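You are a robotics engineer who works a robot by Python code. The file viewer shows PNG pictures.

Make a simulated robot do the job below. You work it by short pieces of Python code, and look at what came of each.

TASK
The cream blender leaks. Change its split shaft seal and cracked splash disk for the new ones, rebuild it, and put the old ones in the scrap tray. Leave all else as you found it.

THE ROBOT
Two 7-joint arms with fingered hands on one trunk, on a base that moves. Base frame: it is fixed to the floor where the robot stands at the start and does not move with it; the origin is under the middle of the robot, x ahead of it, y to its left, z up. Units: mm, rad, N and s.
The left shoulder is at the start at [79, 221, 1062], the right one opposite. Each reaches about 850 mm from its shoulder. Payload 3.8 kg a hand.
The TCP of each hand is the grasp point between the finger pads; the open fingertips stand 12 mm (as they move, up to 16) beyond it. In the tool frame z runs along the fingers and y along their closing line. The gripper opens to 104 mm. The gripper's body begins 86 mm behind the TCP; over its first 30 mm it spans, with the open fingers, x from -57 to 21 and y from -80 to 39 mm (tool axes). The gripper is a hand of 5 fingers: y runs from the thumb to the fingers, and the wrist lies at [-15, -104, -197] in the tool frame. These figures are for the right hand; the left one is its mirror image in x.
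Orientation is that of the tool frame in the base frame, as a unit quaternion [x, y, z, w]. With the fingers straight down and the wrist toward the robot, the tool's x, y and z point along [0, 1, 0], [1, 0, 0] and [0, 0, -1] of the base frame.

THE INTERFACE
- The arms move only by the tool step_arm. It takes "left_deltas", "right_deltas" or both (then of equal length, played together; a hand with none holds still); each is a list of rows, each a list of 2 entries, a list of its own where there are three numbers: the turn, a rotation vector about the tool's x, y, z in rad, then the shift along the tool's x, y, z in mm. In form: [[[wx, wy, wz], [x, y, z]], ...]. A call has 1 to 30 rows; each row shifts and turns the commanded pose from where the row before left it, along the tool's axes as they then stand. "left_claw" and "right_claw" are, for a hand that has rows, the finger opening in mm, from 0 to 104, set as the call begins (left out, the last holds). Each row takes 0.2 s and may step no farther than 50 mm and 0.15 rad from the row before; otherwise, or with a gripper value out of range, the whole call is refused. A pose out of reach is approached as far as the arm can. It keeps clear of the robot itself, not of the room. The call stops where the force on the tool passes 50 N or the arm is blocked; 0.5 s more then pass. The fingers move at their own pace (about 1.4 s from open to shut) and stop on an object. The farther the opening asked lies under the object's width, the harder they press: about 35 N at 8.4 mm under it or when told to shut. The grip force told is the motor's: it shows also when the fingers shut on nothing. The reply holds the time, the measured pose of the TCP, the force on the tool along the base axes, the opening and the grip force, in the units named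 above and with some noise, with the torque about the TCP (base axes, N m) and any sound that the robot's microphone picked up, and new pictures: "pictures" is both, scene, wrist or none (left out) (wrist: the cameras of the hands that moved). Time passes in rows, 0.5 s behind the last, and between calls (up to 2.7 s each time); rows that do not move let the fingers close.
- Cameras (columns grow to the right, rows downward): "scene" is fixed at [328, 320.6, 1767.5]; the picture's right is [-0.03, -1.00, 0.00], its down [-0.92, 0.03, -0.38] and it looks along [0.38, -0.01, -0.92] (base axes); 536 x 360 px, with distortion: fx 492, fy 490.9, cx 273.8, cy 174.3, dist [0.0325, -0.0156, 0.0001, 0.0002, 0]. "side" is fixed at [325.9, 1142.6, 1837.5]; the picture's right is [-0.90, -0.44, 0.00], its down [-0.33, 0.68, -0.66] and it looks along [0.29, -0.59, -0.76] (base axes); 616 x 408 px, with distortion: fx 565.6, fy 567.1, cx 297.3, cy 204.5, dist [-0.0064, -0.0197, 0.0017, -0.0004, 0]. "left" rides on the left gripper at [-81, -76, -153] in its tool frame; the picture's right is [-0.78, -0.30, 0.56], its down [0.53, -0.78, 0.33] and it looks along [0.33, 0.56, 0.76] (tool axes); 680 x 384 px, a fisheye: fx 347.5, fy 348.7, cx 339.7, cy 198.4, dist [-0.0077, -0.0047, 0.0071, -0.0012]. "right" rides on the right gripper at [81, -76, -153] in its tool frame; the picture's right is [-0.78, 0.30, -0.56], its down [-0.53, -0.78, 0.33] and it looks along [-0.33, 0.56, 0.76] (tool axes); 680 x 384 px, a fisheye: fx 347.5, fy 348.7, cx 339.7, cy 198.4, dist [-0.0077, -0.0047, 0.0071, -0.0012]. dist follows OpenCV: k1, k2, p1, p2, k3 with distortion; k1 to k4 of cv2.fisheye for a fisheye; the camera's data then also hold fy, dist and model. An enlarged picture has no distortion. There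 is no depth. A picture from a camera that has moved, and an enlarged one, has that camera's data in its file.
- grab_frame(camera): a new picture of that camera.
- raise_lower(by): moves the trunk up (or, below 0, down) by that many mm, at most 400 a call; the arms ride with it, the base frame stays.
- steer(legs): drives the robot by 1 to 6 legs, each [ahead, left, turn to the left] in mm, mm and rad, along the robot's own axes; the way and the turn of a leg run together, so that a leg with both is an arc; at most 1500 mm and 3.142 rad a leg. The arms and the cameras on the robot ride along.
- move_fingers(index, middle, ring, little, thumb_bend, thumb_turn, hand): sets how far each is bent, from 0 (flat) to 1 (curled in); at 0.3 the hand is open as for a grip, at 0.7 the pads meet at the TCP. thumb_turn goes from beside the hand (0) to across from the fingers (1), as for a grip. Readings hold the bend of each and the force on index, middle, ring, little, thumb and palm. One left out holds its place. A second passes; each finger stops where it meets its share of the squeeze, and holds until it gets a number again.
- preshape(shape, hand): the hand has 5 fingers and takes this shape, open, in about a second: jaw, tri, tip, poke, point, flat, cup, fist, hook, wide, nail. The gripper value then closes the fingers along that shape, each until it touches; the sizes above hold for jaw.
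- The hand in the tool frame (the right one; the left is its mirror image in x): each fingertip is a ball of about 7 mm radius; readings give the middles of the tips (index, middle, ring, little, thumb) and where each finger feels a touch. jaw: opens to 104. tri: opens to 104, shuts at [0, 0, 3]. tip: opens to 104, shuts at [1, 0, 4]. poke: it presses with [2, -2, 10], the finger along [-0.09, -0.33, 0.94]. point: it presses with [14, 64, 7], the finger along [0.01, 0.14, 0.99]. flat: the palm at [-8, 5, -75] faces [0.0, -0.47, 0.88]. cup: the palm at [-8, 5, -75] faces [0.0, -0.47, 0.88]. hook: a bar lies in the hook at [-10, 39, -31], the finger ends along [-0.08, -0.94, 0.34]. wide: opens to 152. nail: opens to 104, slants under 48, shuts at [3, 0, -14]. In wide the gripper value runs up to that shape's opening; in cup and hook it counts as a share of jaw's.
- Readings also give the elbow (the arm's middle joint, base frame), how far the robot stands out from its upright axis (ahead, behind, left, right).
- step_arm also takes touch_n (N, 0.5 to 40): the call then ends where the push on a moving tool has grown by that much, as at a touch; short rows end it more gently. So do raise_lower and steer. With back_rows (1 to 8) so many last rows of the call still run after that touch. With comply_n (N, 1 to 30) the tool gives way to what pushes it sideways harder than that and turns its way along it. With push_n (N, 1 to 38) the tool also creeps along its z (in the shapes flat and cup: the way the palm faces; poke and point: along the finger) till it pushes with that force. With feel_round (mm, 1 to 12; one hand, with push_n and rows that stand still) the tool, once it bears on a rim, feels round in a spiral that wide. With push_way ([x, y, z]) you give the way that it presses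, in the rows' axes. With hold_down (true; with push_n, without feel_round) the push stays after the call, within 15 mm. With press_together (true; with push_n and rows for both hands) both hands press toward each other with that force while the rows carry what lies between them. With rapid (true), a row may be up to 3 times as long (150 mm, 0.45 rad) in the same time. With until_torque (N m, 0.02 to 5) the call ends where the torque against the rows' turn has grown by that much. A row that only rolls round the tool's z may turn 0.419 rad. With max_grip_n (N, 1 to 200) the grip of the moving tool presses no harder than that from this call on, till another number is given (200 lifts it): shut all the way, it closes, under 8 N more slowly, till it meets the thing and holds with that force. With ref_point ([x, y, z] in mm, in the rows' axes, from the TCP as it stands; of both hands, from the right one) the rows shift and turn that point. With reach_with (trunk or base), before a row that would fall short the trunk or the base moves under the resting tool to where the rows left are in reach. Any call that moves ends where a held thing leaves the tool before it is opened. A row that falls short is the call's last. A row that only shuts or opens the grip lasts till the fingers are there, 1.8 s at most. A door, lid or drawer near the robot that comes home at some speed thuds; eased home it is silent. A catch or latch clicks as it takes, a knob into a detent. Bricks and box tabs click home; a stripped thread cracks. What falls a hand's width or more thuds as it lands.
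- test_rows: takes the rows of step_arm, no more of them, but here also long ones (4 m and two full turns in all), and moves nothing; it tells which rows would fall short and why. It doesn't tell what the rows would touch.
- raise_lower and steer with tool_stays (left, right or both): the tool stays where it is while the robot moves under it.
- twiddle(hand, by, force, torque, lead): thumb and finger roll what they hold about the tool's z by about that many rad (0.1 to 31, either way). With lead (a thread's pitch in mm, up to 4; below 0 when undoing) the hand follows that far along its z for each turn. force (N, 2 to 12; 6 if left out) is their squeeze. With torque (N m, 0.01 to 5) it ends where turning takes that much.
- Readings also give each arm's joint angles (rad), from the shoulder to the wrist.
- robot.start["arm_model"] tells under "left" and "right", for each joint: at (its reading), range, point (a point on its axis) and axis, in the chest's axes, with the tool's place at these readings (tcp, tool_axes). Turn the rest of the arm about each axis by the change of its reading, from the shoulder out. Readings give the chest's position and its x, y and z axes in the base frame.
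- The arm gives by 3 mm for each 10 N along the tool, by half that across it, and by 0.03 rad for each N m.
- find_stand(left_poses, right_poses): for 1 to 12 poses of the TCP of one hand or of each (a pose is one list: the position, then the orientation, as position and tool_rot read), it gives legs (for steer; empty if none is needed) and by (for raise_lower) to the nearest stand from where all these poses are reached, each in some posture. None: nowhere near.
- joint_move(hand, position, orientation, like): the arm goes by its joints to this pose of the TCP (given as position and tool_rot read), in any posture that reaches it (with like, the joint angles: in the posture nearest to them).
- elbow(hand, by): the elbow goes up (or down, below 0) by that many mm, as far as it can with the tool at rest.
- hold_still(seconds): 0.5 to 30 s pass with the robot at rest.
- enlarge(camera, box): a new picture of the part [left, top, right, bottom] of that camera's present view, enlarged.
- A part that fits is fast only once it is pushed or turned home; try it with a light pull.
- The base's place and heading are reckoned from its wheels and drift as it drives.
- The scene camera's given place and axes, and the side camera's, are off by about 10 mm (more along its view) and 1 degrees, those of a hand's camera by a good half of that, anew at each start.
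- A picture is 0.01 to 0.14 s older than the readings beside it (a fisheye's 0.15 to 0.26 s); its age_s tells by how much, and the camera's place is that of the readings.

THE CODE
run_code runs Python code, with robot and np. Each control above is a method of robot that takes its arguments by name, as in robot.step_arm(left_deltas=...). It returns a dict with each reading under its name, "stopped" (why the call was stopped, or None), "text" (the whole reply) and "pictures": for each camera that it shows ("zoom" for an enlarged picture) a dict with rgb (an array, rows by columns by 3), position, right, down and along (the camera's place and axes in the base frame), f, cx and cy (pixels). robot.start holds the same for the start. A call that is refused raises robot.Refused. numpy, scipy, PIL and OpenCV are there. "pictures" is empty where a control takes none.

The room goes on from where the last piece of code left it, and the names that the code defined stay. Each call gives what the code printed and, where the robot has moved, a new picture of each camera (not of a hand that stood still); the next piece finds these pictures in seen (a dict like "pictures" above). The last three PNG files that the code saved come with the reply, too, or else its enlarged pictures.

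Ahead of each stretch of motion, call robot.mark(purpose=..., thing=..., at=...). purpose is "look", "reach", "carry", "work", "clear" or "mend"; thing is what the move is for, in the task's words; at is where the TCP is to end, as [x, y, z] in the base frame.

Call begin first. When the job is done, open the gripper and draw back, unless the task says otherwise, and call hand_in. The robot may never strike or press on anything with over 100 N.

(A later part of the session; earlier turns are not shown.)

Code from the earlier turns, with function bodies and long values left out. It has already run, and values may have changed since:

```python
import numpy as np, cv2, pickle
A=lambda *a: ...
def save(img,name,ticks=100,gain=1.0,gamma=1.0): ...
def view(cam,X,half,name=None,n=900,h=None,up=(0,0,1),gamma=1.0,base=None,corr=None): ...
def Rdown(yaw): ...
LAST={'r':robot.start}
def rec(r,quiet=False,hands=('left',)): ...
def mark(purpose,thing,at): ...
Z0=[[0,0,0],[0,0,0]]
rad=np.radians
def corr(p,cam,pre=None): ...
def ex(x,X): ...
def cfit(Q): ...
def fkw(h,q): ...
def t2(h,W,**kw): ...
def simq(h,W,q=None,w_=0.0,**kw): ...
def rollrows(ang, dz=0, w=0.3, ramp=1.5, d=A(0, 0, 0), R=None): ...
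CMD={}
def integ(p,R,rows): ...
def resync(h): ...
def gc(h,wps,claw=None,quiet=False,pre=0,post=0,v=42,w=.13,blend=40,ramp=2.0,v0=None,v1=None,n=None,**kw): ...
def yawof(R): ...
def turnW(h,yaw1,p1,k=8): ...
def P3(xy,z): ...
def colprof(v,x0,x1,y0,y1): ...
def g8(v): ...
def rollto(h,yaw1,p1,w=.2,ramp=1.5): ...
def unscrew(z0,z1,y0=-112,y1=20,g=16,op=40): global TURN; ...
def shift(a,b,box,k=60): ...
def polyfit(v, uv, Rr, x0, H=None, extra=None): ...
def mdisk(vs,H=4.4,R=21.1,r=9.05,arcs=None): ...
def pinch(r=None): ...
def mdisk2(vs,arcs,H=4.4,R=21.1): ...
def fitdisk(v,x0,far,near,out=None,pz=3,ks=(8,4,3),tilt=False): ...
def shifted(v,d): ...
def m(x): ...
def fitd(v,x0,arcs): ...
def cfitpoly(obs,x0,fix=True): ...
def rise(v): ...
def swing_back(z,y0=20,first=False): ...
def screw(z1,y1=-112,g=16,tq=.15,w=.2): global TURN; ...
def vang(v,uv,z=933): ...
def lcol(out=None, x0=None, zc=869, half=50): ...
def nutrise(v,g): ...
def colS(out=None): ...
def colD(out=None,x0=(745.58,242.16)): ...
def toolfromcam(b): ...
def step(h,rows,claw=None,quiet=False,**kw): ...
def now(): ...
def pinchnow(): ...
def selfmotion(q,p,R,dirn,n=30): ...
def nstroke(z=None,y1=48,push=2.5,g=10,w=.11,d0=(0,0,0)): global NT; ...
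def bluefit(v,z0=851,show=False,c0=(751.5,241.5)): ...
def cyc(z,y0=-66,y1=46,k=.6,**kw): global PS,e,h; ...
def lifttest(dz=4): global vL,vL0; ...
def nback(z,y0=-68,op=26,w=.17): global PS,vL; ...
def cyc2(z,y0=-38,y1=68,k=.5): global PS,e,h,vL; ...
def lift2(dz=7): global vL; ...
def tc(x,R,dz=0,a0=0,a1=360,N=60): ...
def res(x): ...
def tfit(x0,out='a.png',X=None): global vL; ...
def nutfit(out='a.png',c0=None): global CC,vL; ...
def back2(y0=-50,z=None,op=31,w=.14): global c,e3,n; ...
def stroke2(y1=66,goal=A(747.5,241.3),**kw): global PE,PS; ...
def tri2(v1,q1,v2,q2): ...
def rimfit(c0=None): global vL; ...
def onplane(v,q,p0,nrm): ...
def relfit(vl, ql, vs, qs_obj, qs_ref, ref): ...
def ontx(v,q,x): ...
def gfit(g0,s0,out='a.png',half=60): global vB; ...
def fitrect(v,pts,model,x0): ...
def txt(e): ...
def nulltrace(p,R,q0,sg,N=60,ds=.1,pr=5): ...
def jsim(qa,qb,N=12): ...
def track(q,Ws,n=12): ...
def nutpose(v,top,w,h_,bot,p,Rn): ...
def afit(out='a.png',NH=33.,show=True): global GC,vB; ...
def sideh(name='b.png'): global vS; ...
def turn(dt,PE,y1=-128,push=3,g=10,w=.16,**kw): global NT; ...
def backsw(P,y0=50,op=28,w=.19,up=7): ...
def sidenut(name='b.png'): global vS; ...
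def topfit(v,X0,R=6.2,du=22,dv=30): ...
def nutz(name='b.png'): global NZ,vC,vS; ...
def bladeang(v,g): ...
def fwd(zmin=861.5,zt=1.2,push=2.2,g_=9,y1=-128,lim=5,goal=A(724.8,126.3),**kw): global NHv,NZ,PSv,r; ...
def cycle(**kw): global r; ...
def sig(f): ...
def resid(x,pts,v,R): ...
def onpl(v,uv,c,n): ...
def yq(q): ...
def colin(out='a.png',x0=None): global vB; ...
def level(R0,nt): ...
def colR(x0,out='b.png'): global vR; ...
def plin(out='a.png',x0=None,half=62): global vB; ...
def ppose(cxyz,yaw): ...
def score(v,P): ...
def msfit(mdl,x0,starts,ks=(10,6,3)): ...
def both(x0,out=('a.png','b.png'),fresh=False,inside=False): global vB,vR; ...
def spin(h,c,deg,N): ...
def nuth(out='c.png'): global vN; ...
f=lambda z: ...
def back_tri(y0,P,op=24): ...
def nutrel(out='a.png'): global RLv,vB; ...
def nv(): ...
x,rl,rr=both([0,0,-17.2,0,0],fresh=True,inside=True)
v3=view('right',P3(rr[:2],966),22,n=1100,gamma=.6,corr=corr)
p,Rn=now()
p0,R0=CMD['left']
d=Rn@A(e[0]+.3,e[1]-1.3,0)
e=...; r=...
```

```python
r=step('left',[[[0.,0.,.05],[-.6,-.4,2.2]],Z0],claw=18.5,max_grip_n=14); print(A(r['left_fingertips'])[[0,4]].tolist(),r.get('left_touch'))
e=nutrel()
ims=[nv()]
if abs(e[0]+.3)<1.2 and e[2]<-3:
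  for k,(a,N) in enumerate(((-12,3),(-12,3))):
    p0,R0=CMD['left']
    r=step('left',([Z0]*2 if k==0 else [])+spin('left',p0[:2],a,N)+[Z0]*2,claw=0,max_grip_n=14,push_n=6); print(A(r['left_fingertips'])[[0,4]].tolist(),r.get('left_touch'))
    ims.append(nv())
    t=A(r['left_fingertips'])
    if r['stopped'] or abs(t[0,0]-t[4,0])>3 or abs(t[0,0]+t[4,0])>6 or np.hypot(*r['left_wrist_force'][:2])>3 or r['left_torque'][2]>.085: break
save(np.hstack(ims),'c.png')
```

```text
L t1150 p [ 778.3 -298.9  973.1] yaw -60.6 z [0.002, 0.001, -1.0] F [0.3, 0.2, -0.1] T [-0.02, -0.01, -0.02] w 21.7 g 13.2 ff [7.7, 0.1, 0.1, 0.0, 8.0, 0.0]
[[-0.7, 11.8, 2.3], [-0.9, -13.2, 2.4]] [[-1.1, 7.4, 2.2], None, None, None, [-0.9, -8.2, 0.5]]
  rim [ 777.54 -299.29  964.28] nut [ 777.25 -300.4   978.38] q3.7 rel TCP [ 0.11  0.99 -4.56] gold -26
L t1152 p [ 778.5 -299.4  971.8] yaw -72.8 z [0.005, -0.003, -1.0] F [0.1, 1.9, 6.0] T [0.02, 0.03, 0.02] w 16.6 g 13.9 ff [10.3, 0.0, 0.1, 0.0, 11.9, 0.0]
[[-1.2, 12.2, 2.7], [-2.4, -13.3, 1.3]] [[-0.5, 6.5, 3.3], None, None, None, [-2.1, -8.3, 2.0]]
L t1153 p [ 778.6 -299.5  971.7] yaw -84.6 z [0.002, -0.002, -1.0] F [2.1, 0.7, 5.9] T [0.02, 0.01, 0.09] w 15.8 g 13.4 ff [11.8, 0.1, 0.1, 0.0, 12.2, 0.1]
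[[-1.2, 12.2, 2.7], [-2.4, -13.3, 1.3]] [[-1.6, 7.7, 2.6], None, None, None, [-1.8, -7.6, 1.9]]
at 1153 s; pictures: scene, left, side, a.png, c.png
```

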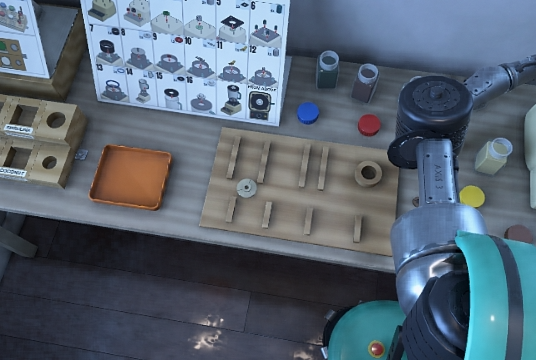

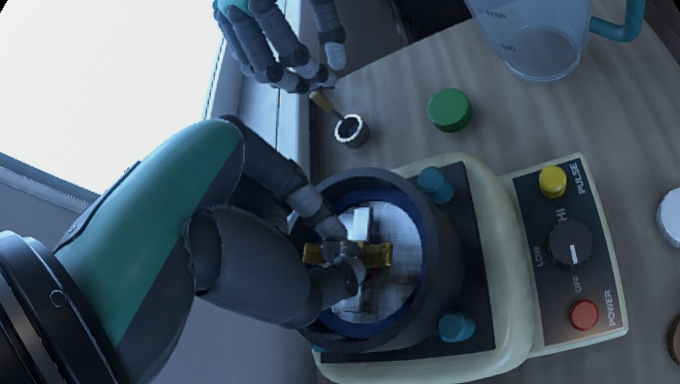

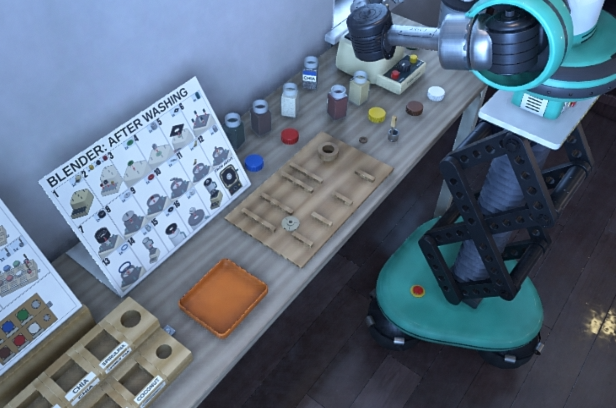

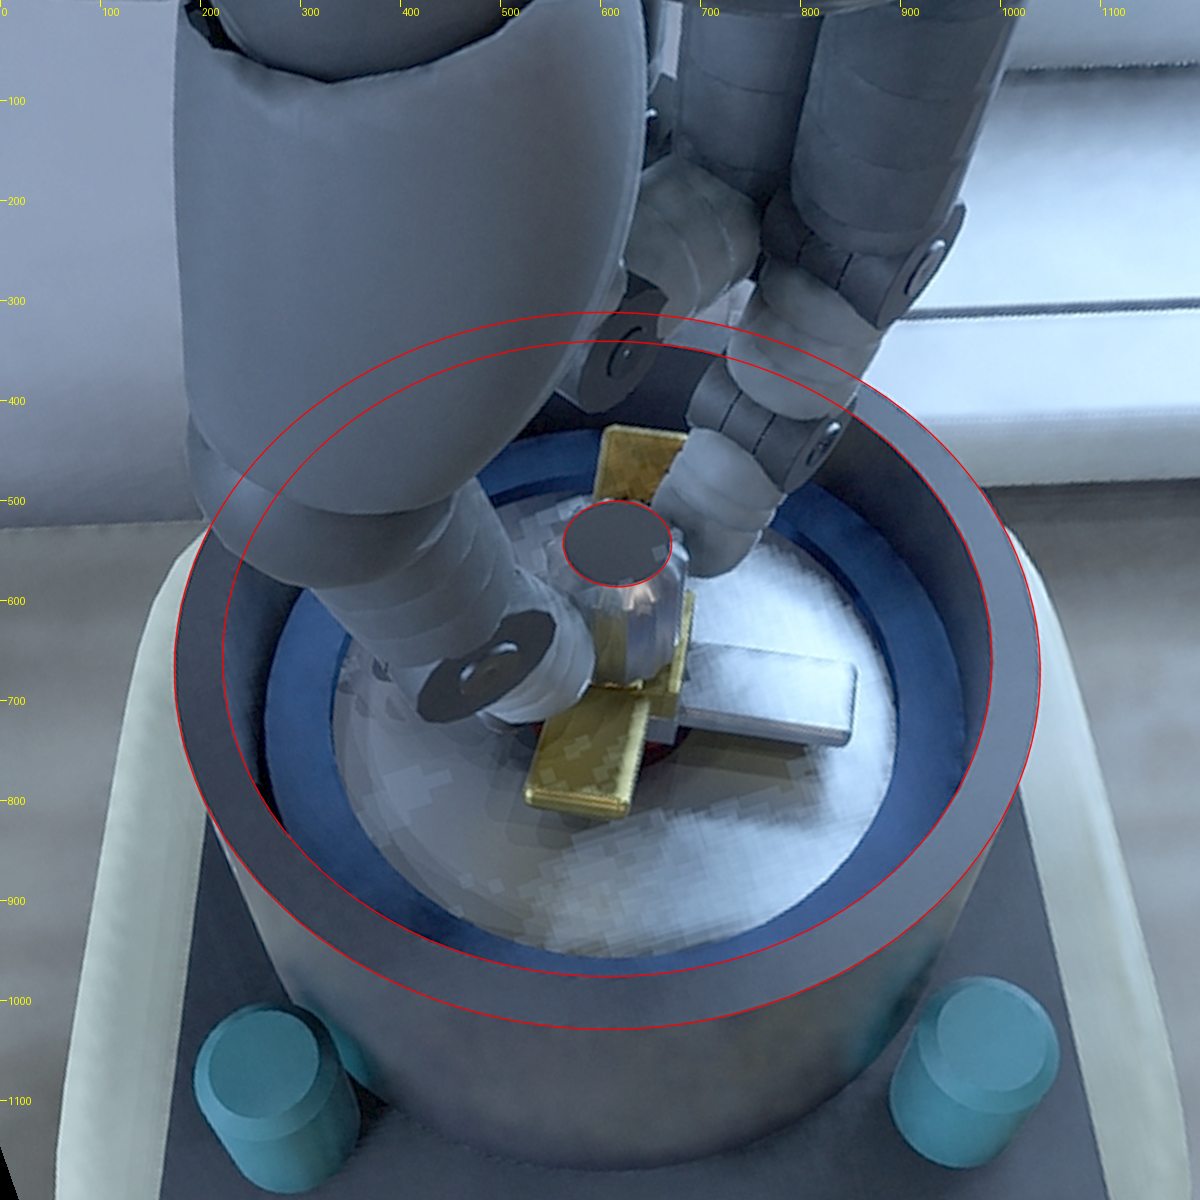

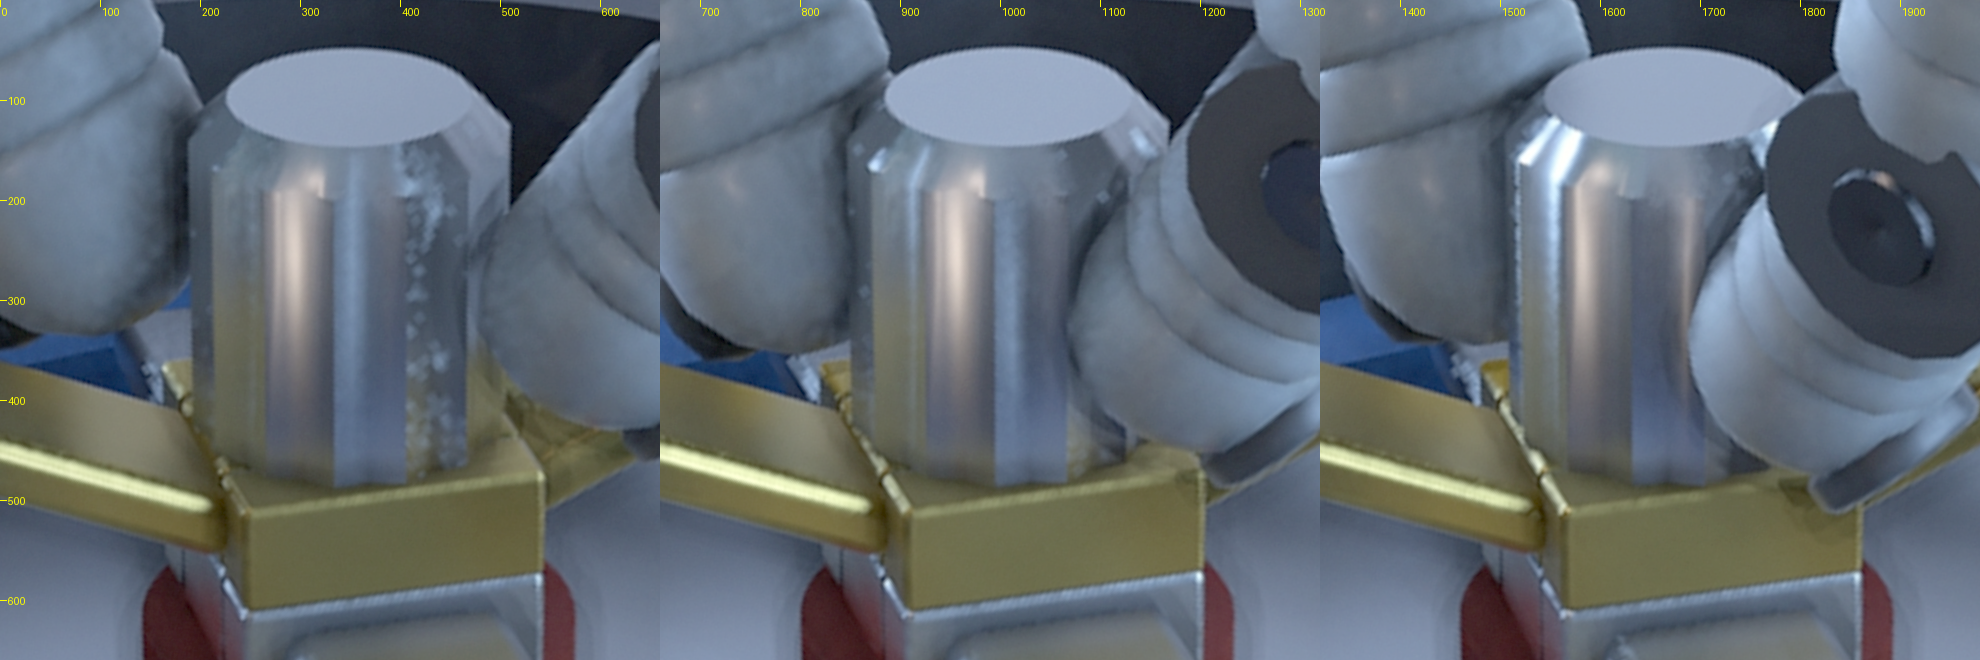

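```python
ims=[]
for k,(a,N) in enumerate(((-12,3),(-11,3))):
    p0,R0=CMD['left']
    r=step('left',spin('left',p0[:2],a,N)+[Z0]*2,push_n=6); print(A(r['left_fingertips'])[[0,4]].tolist(),r.get('left_touch'))
    ims.append(nv())
    t=A(r['left_fingertips'])
    if r['stopped'] or abs(t[0,0]-t[4,0])>3 or abs(t[0,0]+t[4,0])>6.5 or np.hypot(*r['left_wrist_force'][:2])>3.2 or r['left_torque'][2]>.135: break
save(np.hstack(ims),'c.png')
e=nutrel()
```

```text
L t1155 p [ 778.1 -299.6  971.5] yaw -96.4 z [-0.0, -0.004, -1.0] F [0.2, 0.9, 5.8] T [0.02, 0.01, 0.08] w 16.4 g 14.2 ff [11.6, 0.0, 0.0, 0.1, 13.0, 0.1]
[[-1.2, 12.2, 2.7], [-1.2, -13.0, 2.2]] [[-1.7, 8.1, 4.0], None, None, None, [-0.9, -8.3, 2.2]]
L t1156 p [ 778.8 -300.8  971.9] yaw -107.6 z [0.002, -0.0, -1.0] F [1.1, 1.0, 5.9] T [0.01, 0.0, 0.12] w 16.3 g 13.7 ff [12.0, 0.0, 0.0, 0.0, 12.9, 0.0]
[[-1.2, 12.2, 2.7], [-1.2, -13.0, 2.2]] [[-1.7, 8.2, 3.4], None, None, None, [-0.8, -7.5, 2.2]]
  rim [ 778.6  -297.53  963.67] nut [ 778.55 -298.69  977.77] q3.7 rel TCP [-0.15  1.07 -6.59] gold -22
at 1156 s; pictures: scene, left, side, c.png, a.png
```

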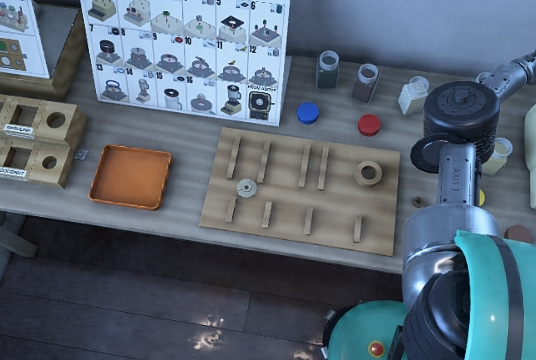

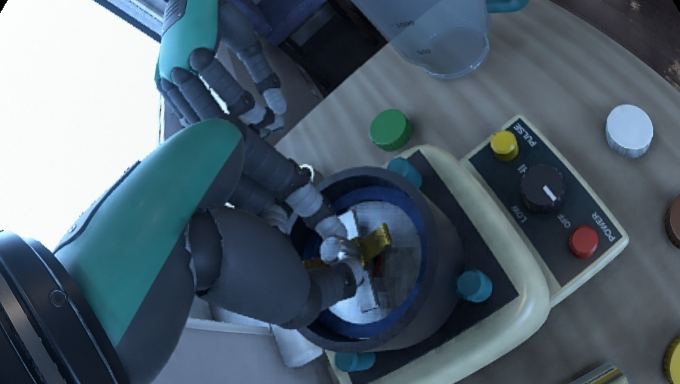

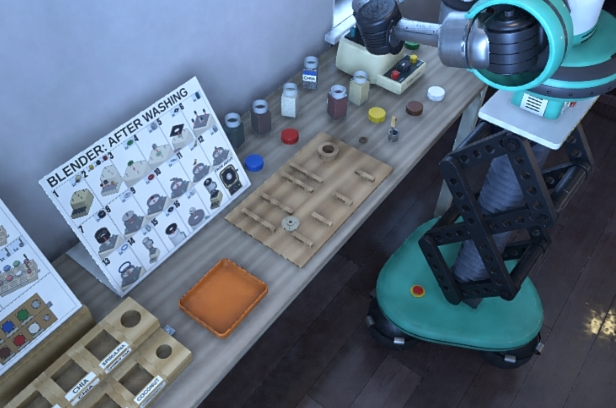

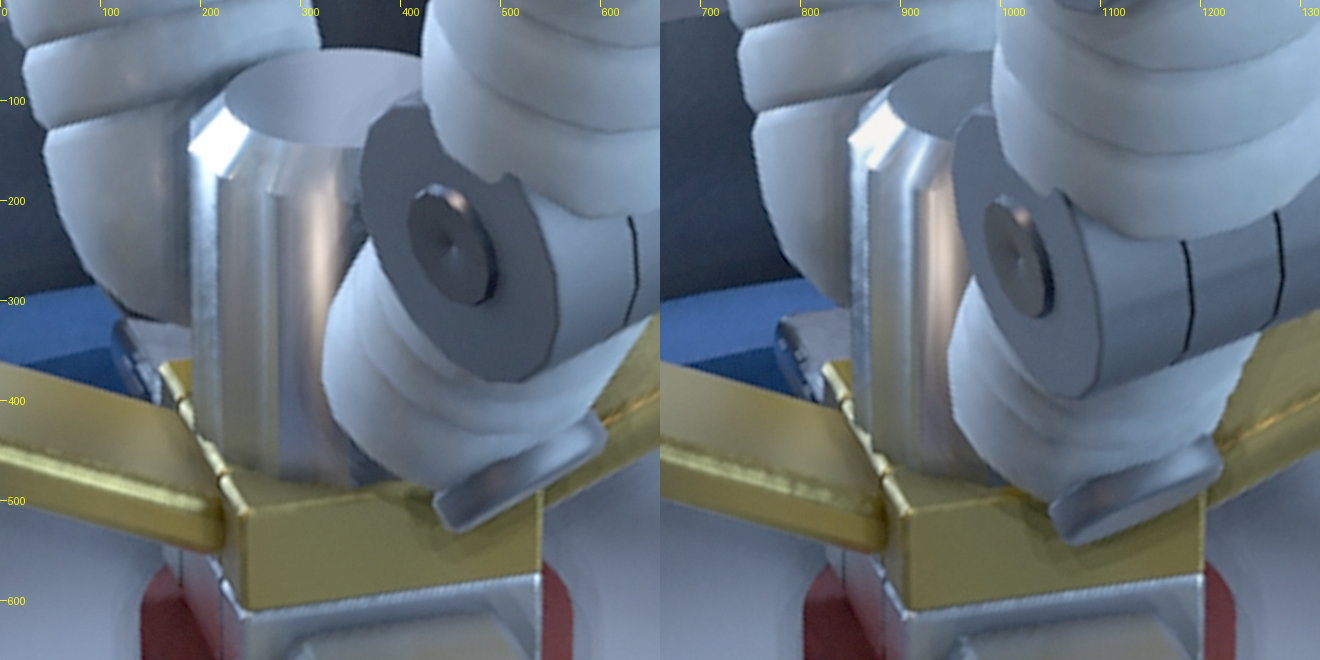

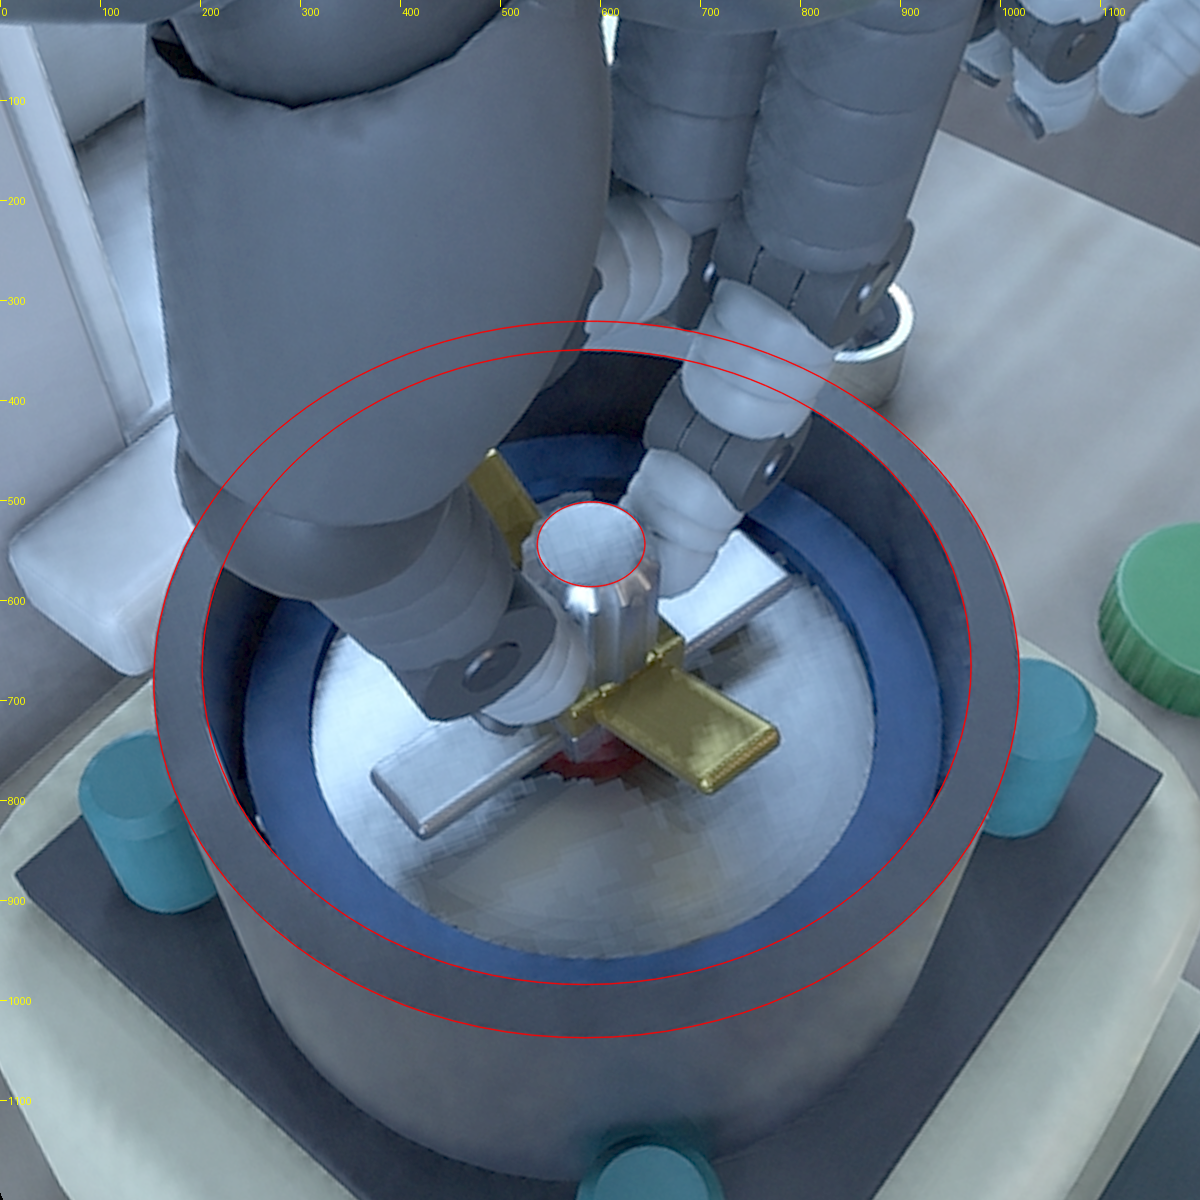

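```python
p0,R0=CMD['left']; print(p0)
r=gc('left',[(P3(p0,976),Rdown(rad(-104))),(A(778.8,-299.0,979),Rdown(rad(-50))),(A(778.8,-299.0,975.5),Rdown(rad(-60)))],claw=25,v=4,w=.145,blend=1,ramp=1.2,pre=1,post=1); print(r['left_fingertips'],r.get('left_touch'))
e=nutrel()
```

```text
[ 776.37 -299.83  970.09]
L t1159 p [ 780.2 -298.9  972.8] yaw -60.1 z [-0.001, -0.002, -1.0] F [0.1, 0.1, -0.4] T [-0.01, -0.04, -0.02] w 22.7 g 0.1 ff [0.0, 0.0, 0.0, 0.0, 0.1, 0.1]
[[0.3, 18.5, 3.9], [9.4, -4.8, -47.4], [25.4, -7.3, -55.5], [35.6, -8.1, -61.5], [0.1, -19.1, 2.9]] None
  rim [ 778.26 -297.8   964.79] nut [ 778.17 -298.13  978.89] q3.8 rel TCP [-2.31 -0.45 -4.65] gold -23
at 1159 s; pictures: scene, left, side, a.png
```

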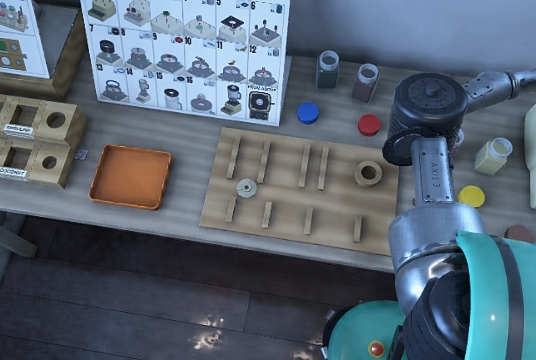

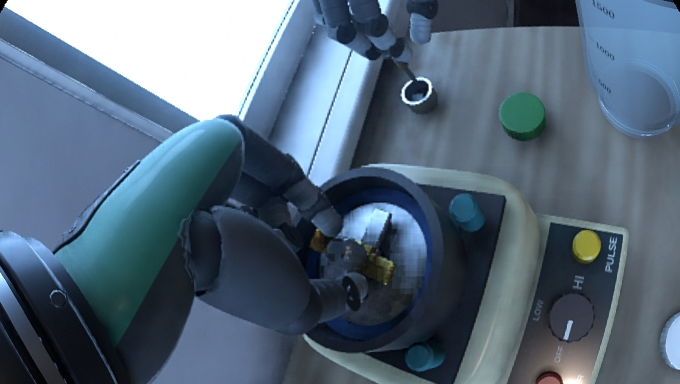

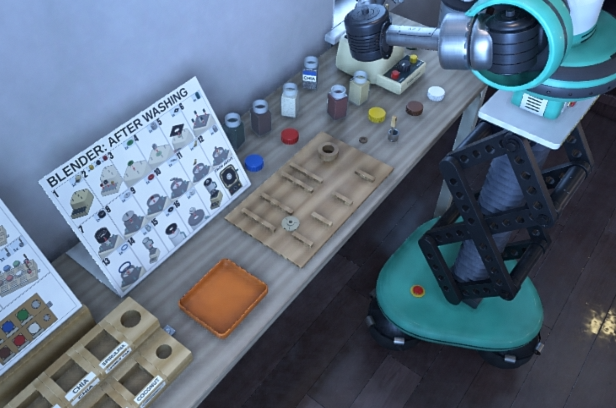

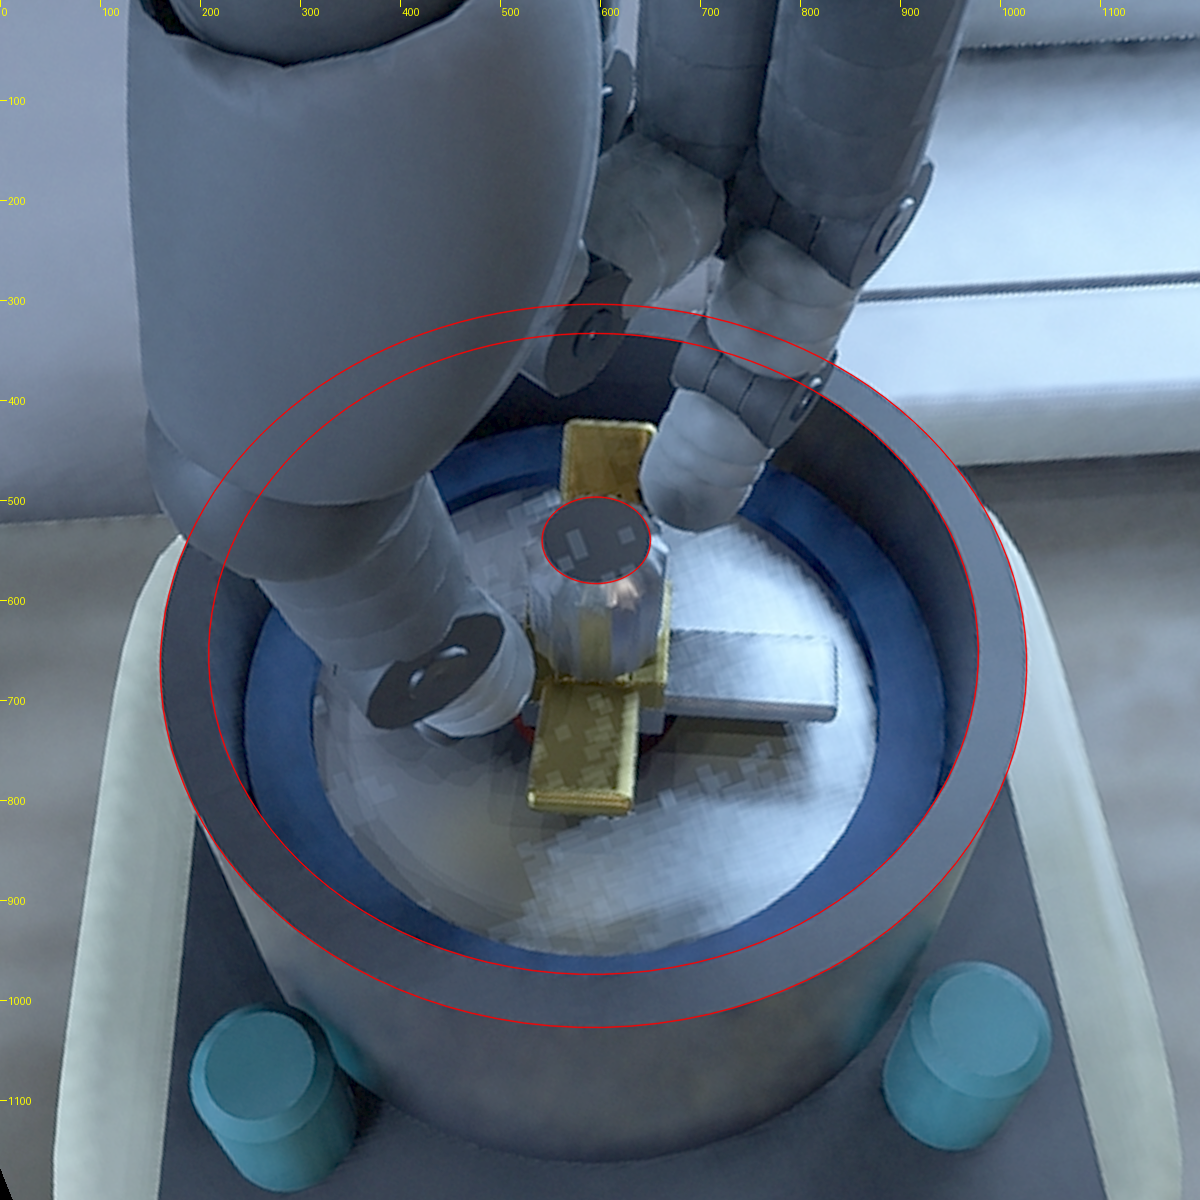

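```python
r=step('left',[[[0.,0.,0.],[-2.0,-1.5,0.]],Z0],claw=18.5,max_grip_n=15); print(A(r['left_fingertips'])[[0,4]].tolist(),r.get('left_touch'))
e=nutrel()
ims=[nv()]
if abs(e[0]+.2)<1.2 and e[2]<-3:
  for k,(a,N) in enumerate(((-24,5),(-12,3),(-11,3))):
    p0,R0=CMD['left']
    r=step('left',([Z0]*2 if k==0 else [])+spin('left',p0[:2],a,N)+[Z0]*2,claw=0,max_grip_n=15,push_n=6); print(A(r['left_fingertips'])[[0,4]].tolist(),r.get('left_touch'))
    ims.append(nv())
    t=A(r['left_fingertips'])
    if r['stopped'] or abs(t[0,0]-t[4,0])>3 or abs(t[0,0]+t[4,0])>6 or np.hypot(*r['left_wrist_force'][:2])>3.2 or r['left_torque'][2]>.145: break
save(np.hstack(ims[:2]),'b.png')
if len(ims)>2: save(np.hstack(ims[2:]),'c.png')
```

```text
L t1160 p [ 778.5 -297.7  972.4] yaw -60.0 z [-0.001, -0.002, -1.0] F [1.1, 0.6, 0.8] T [0.0, -0.02, 0.01] w 18.7 g 4.9 ff [4.4, 0.0, 0.0, 0.1, 4.3, 0.0]
[[-0.4, 13.1, 2.9], [-1.1, -12.8, 1.7]] [[-0.3, 8.1, 2.3], None, None, None, [0.6, -6.3, 0.8]]
  rim [ 779.47 -298.58  963.9 ] nut [ 779.37 -298.92  978.  ] q3.3 rel TCP [-0.28  1.73 -5.51] gold -20
L t1163 p [ 775.6 -298.4  971.8] yaw -84.2 z [0.004, 0.0, -1.0] F [-1.2, 1.5, 5.4] T [0.0, -0.01, 0.04] w 15.2 g 15.0 ff [10.8, 0.0, 0.0, 0.1, 12.3, 0.0]
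[[-1.5, 11.5, 2.2], [-3.2, -10.4, 2.1]] [[0.1, 8.0, 2.7], None, None, None, [0.0, -7.5, 2.1]]
L t1164 p [ 775.7 -298.1  971.5] yaw -96.0 z [0.004, 0.002, -1.0] F [-2.0, 0.4, 4.5] T [-0.02, -0.01, 0.1] w 15.2 g 15.3 ff [11.7, 0.0, 0.0, 0.0, 13.1, 0.0]
[[-1.7, 13.6, 3.2], [-4.6, -10.1, 2.1]] [[-1.5, 8.3, 2.4], None, None, None, [-0.7, -6.9, 2.8]]
at 1164 s; pictures: scene, left, side, a.png, b.png, c.png
```

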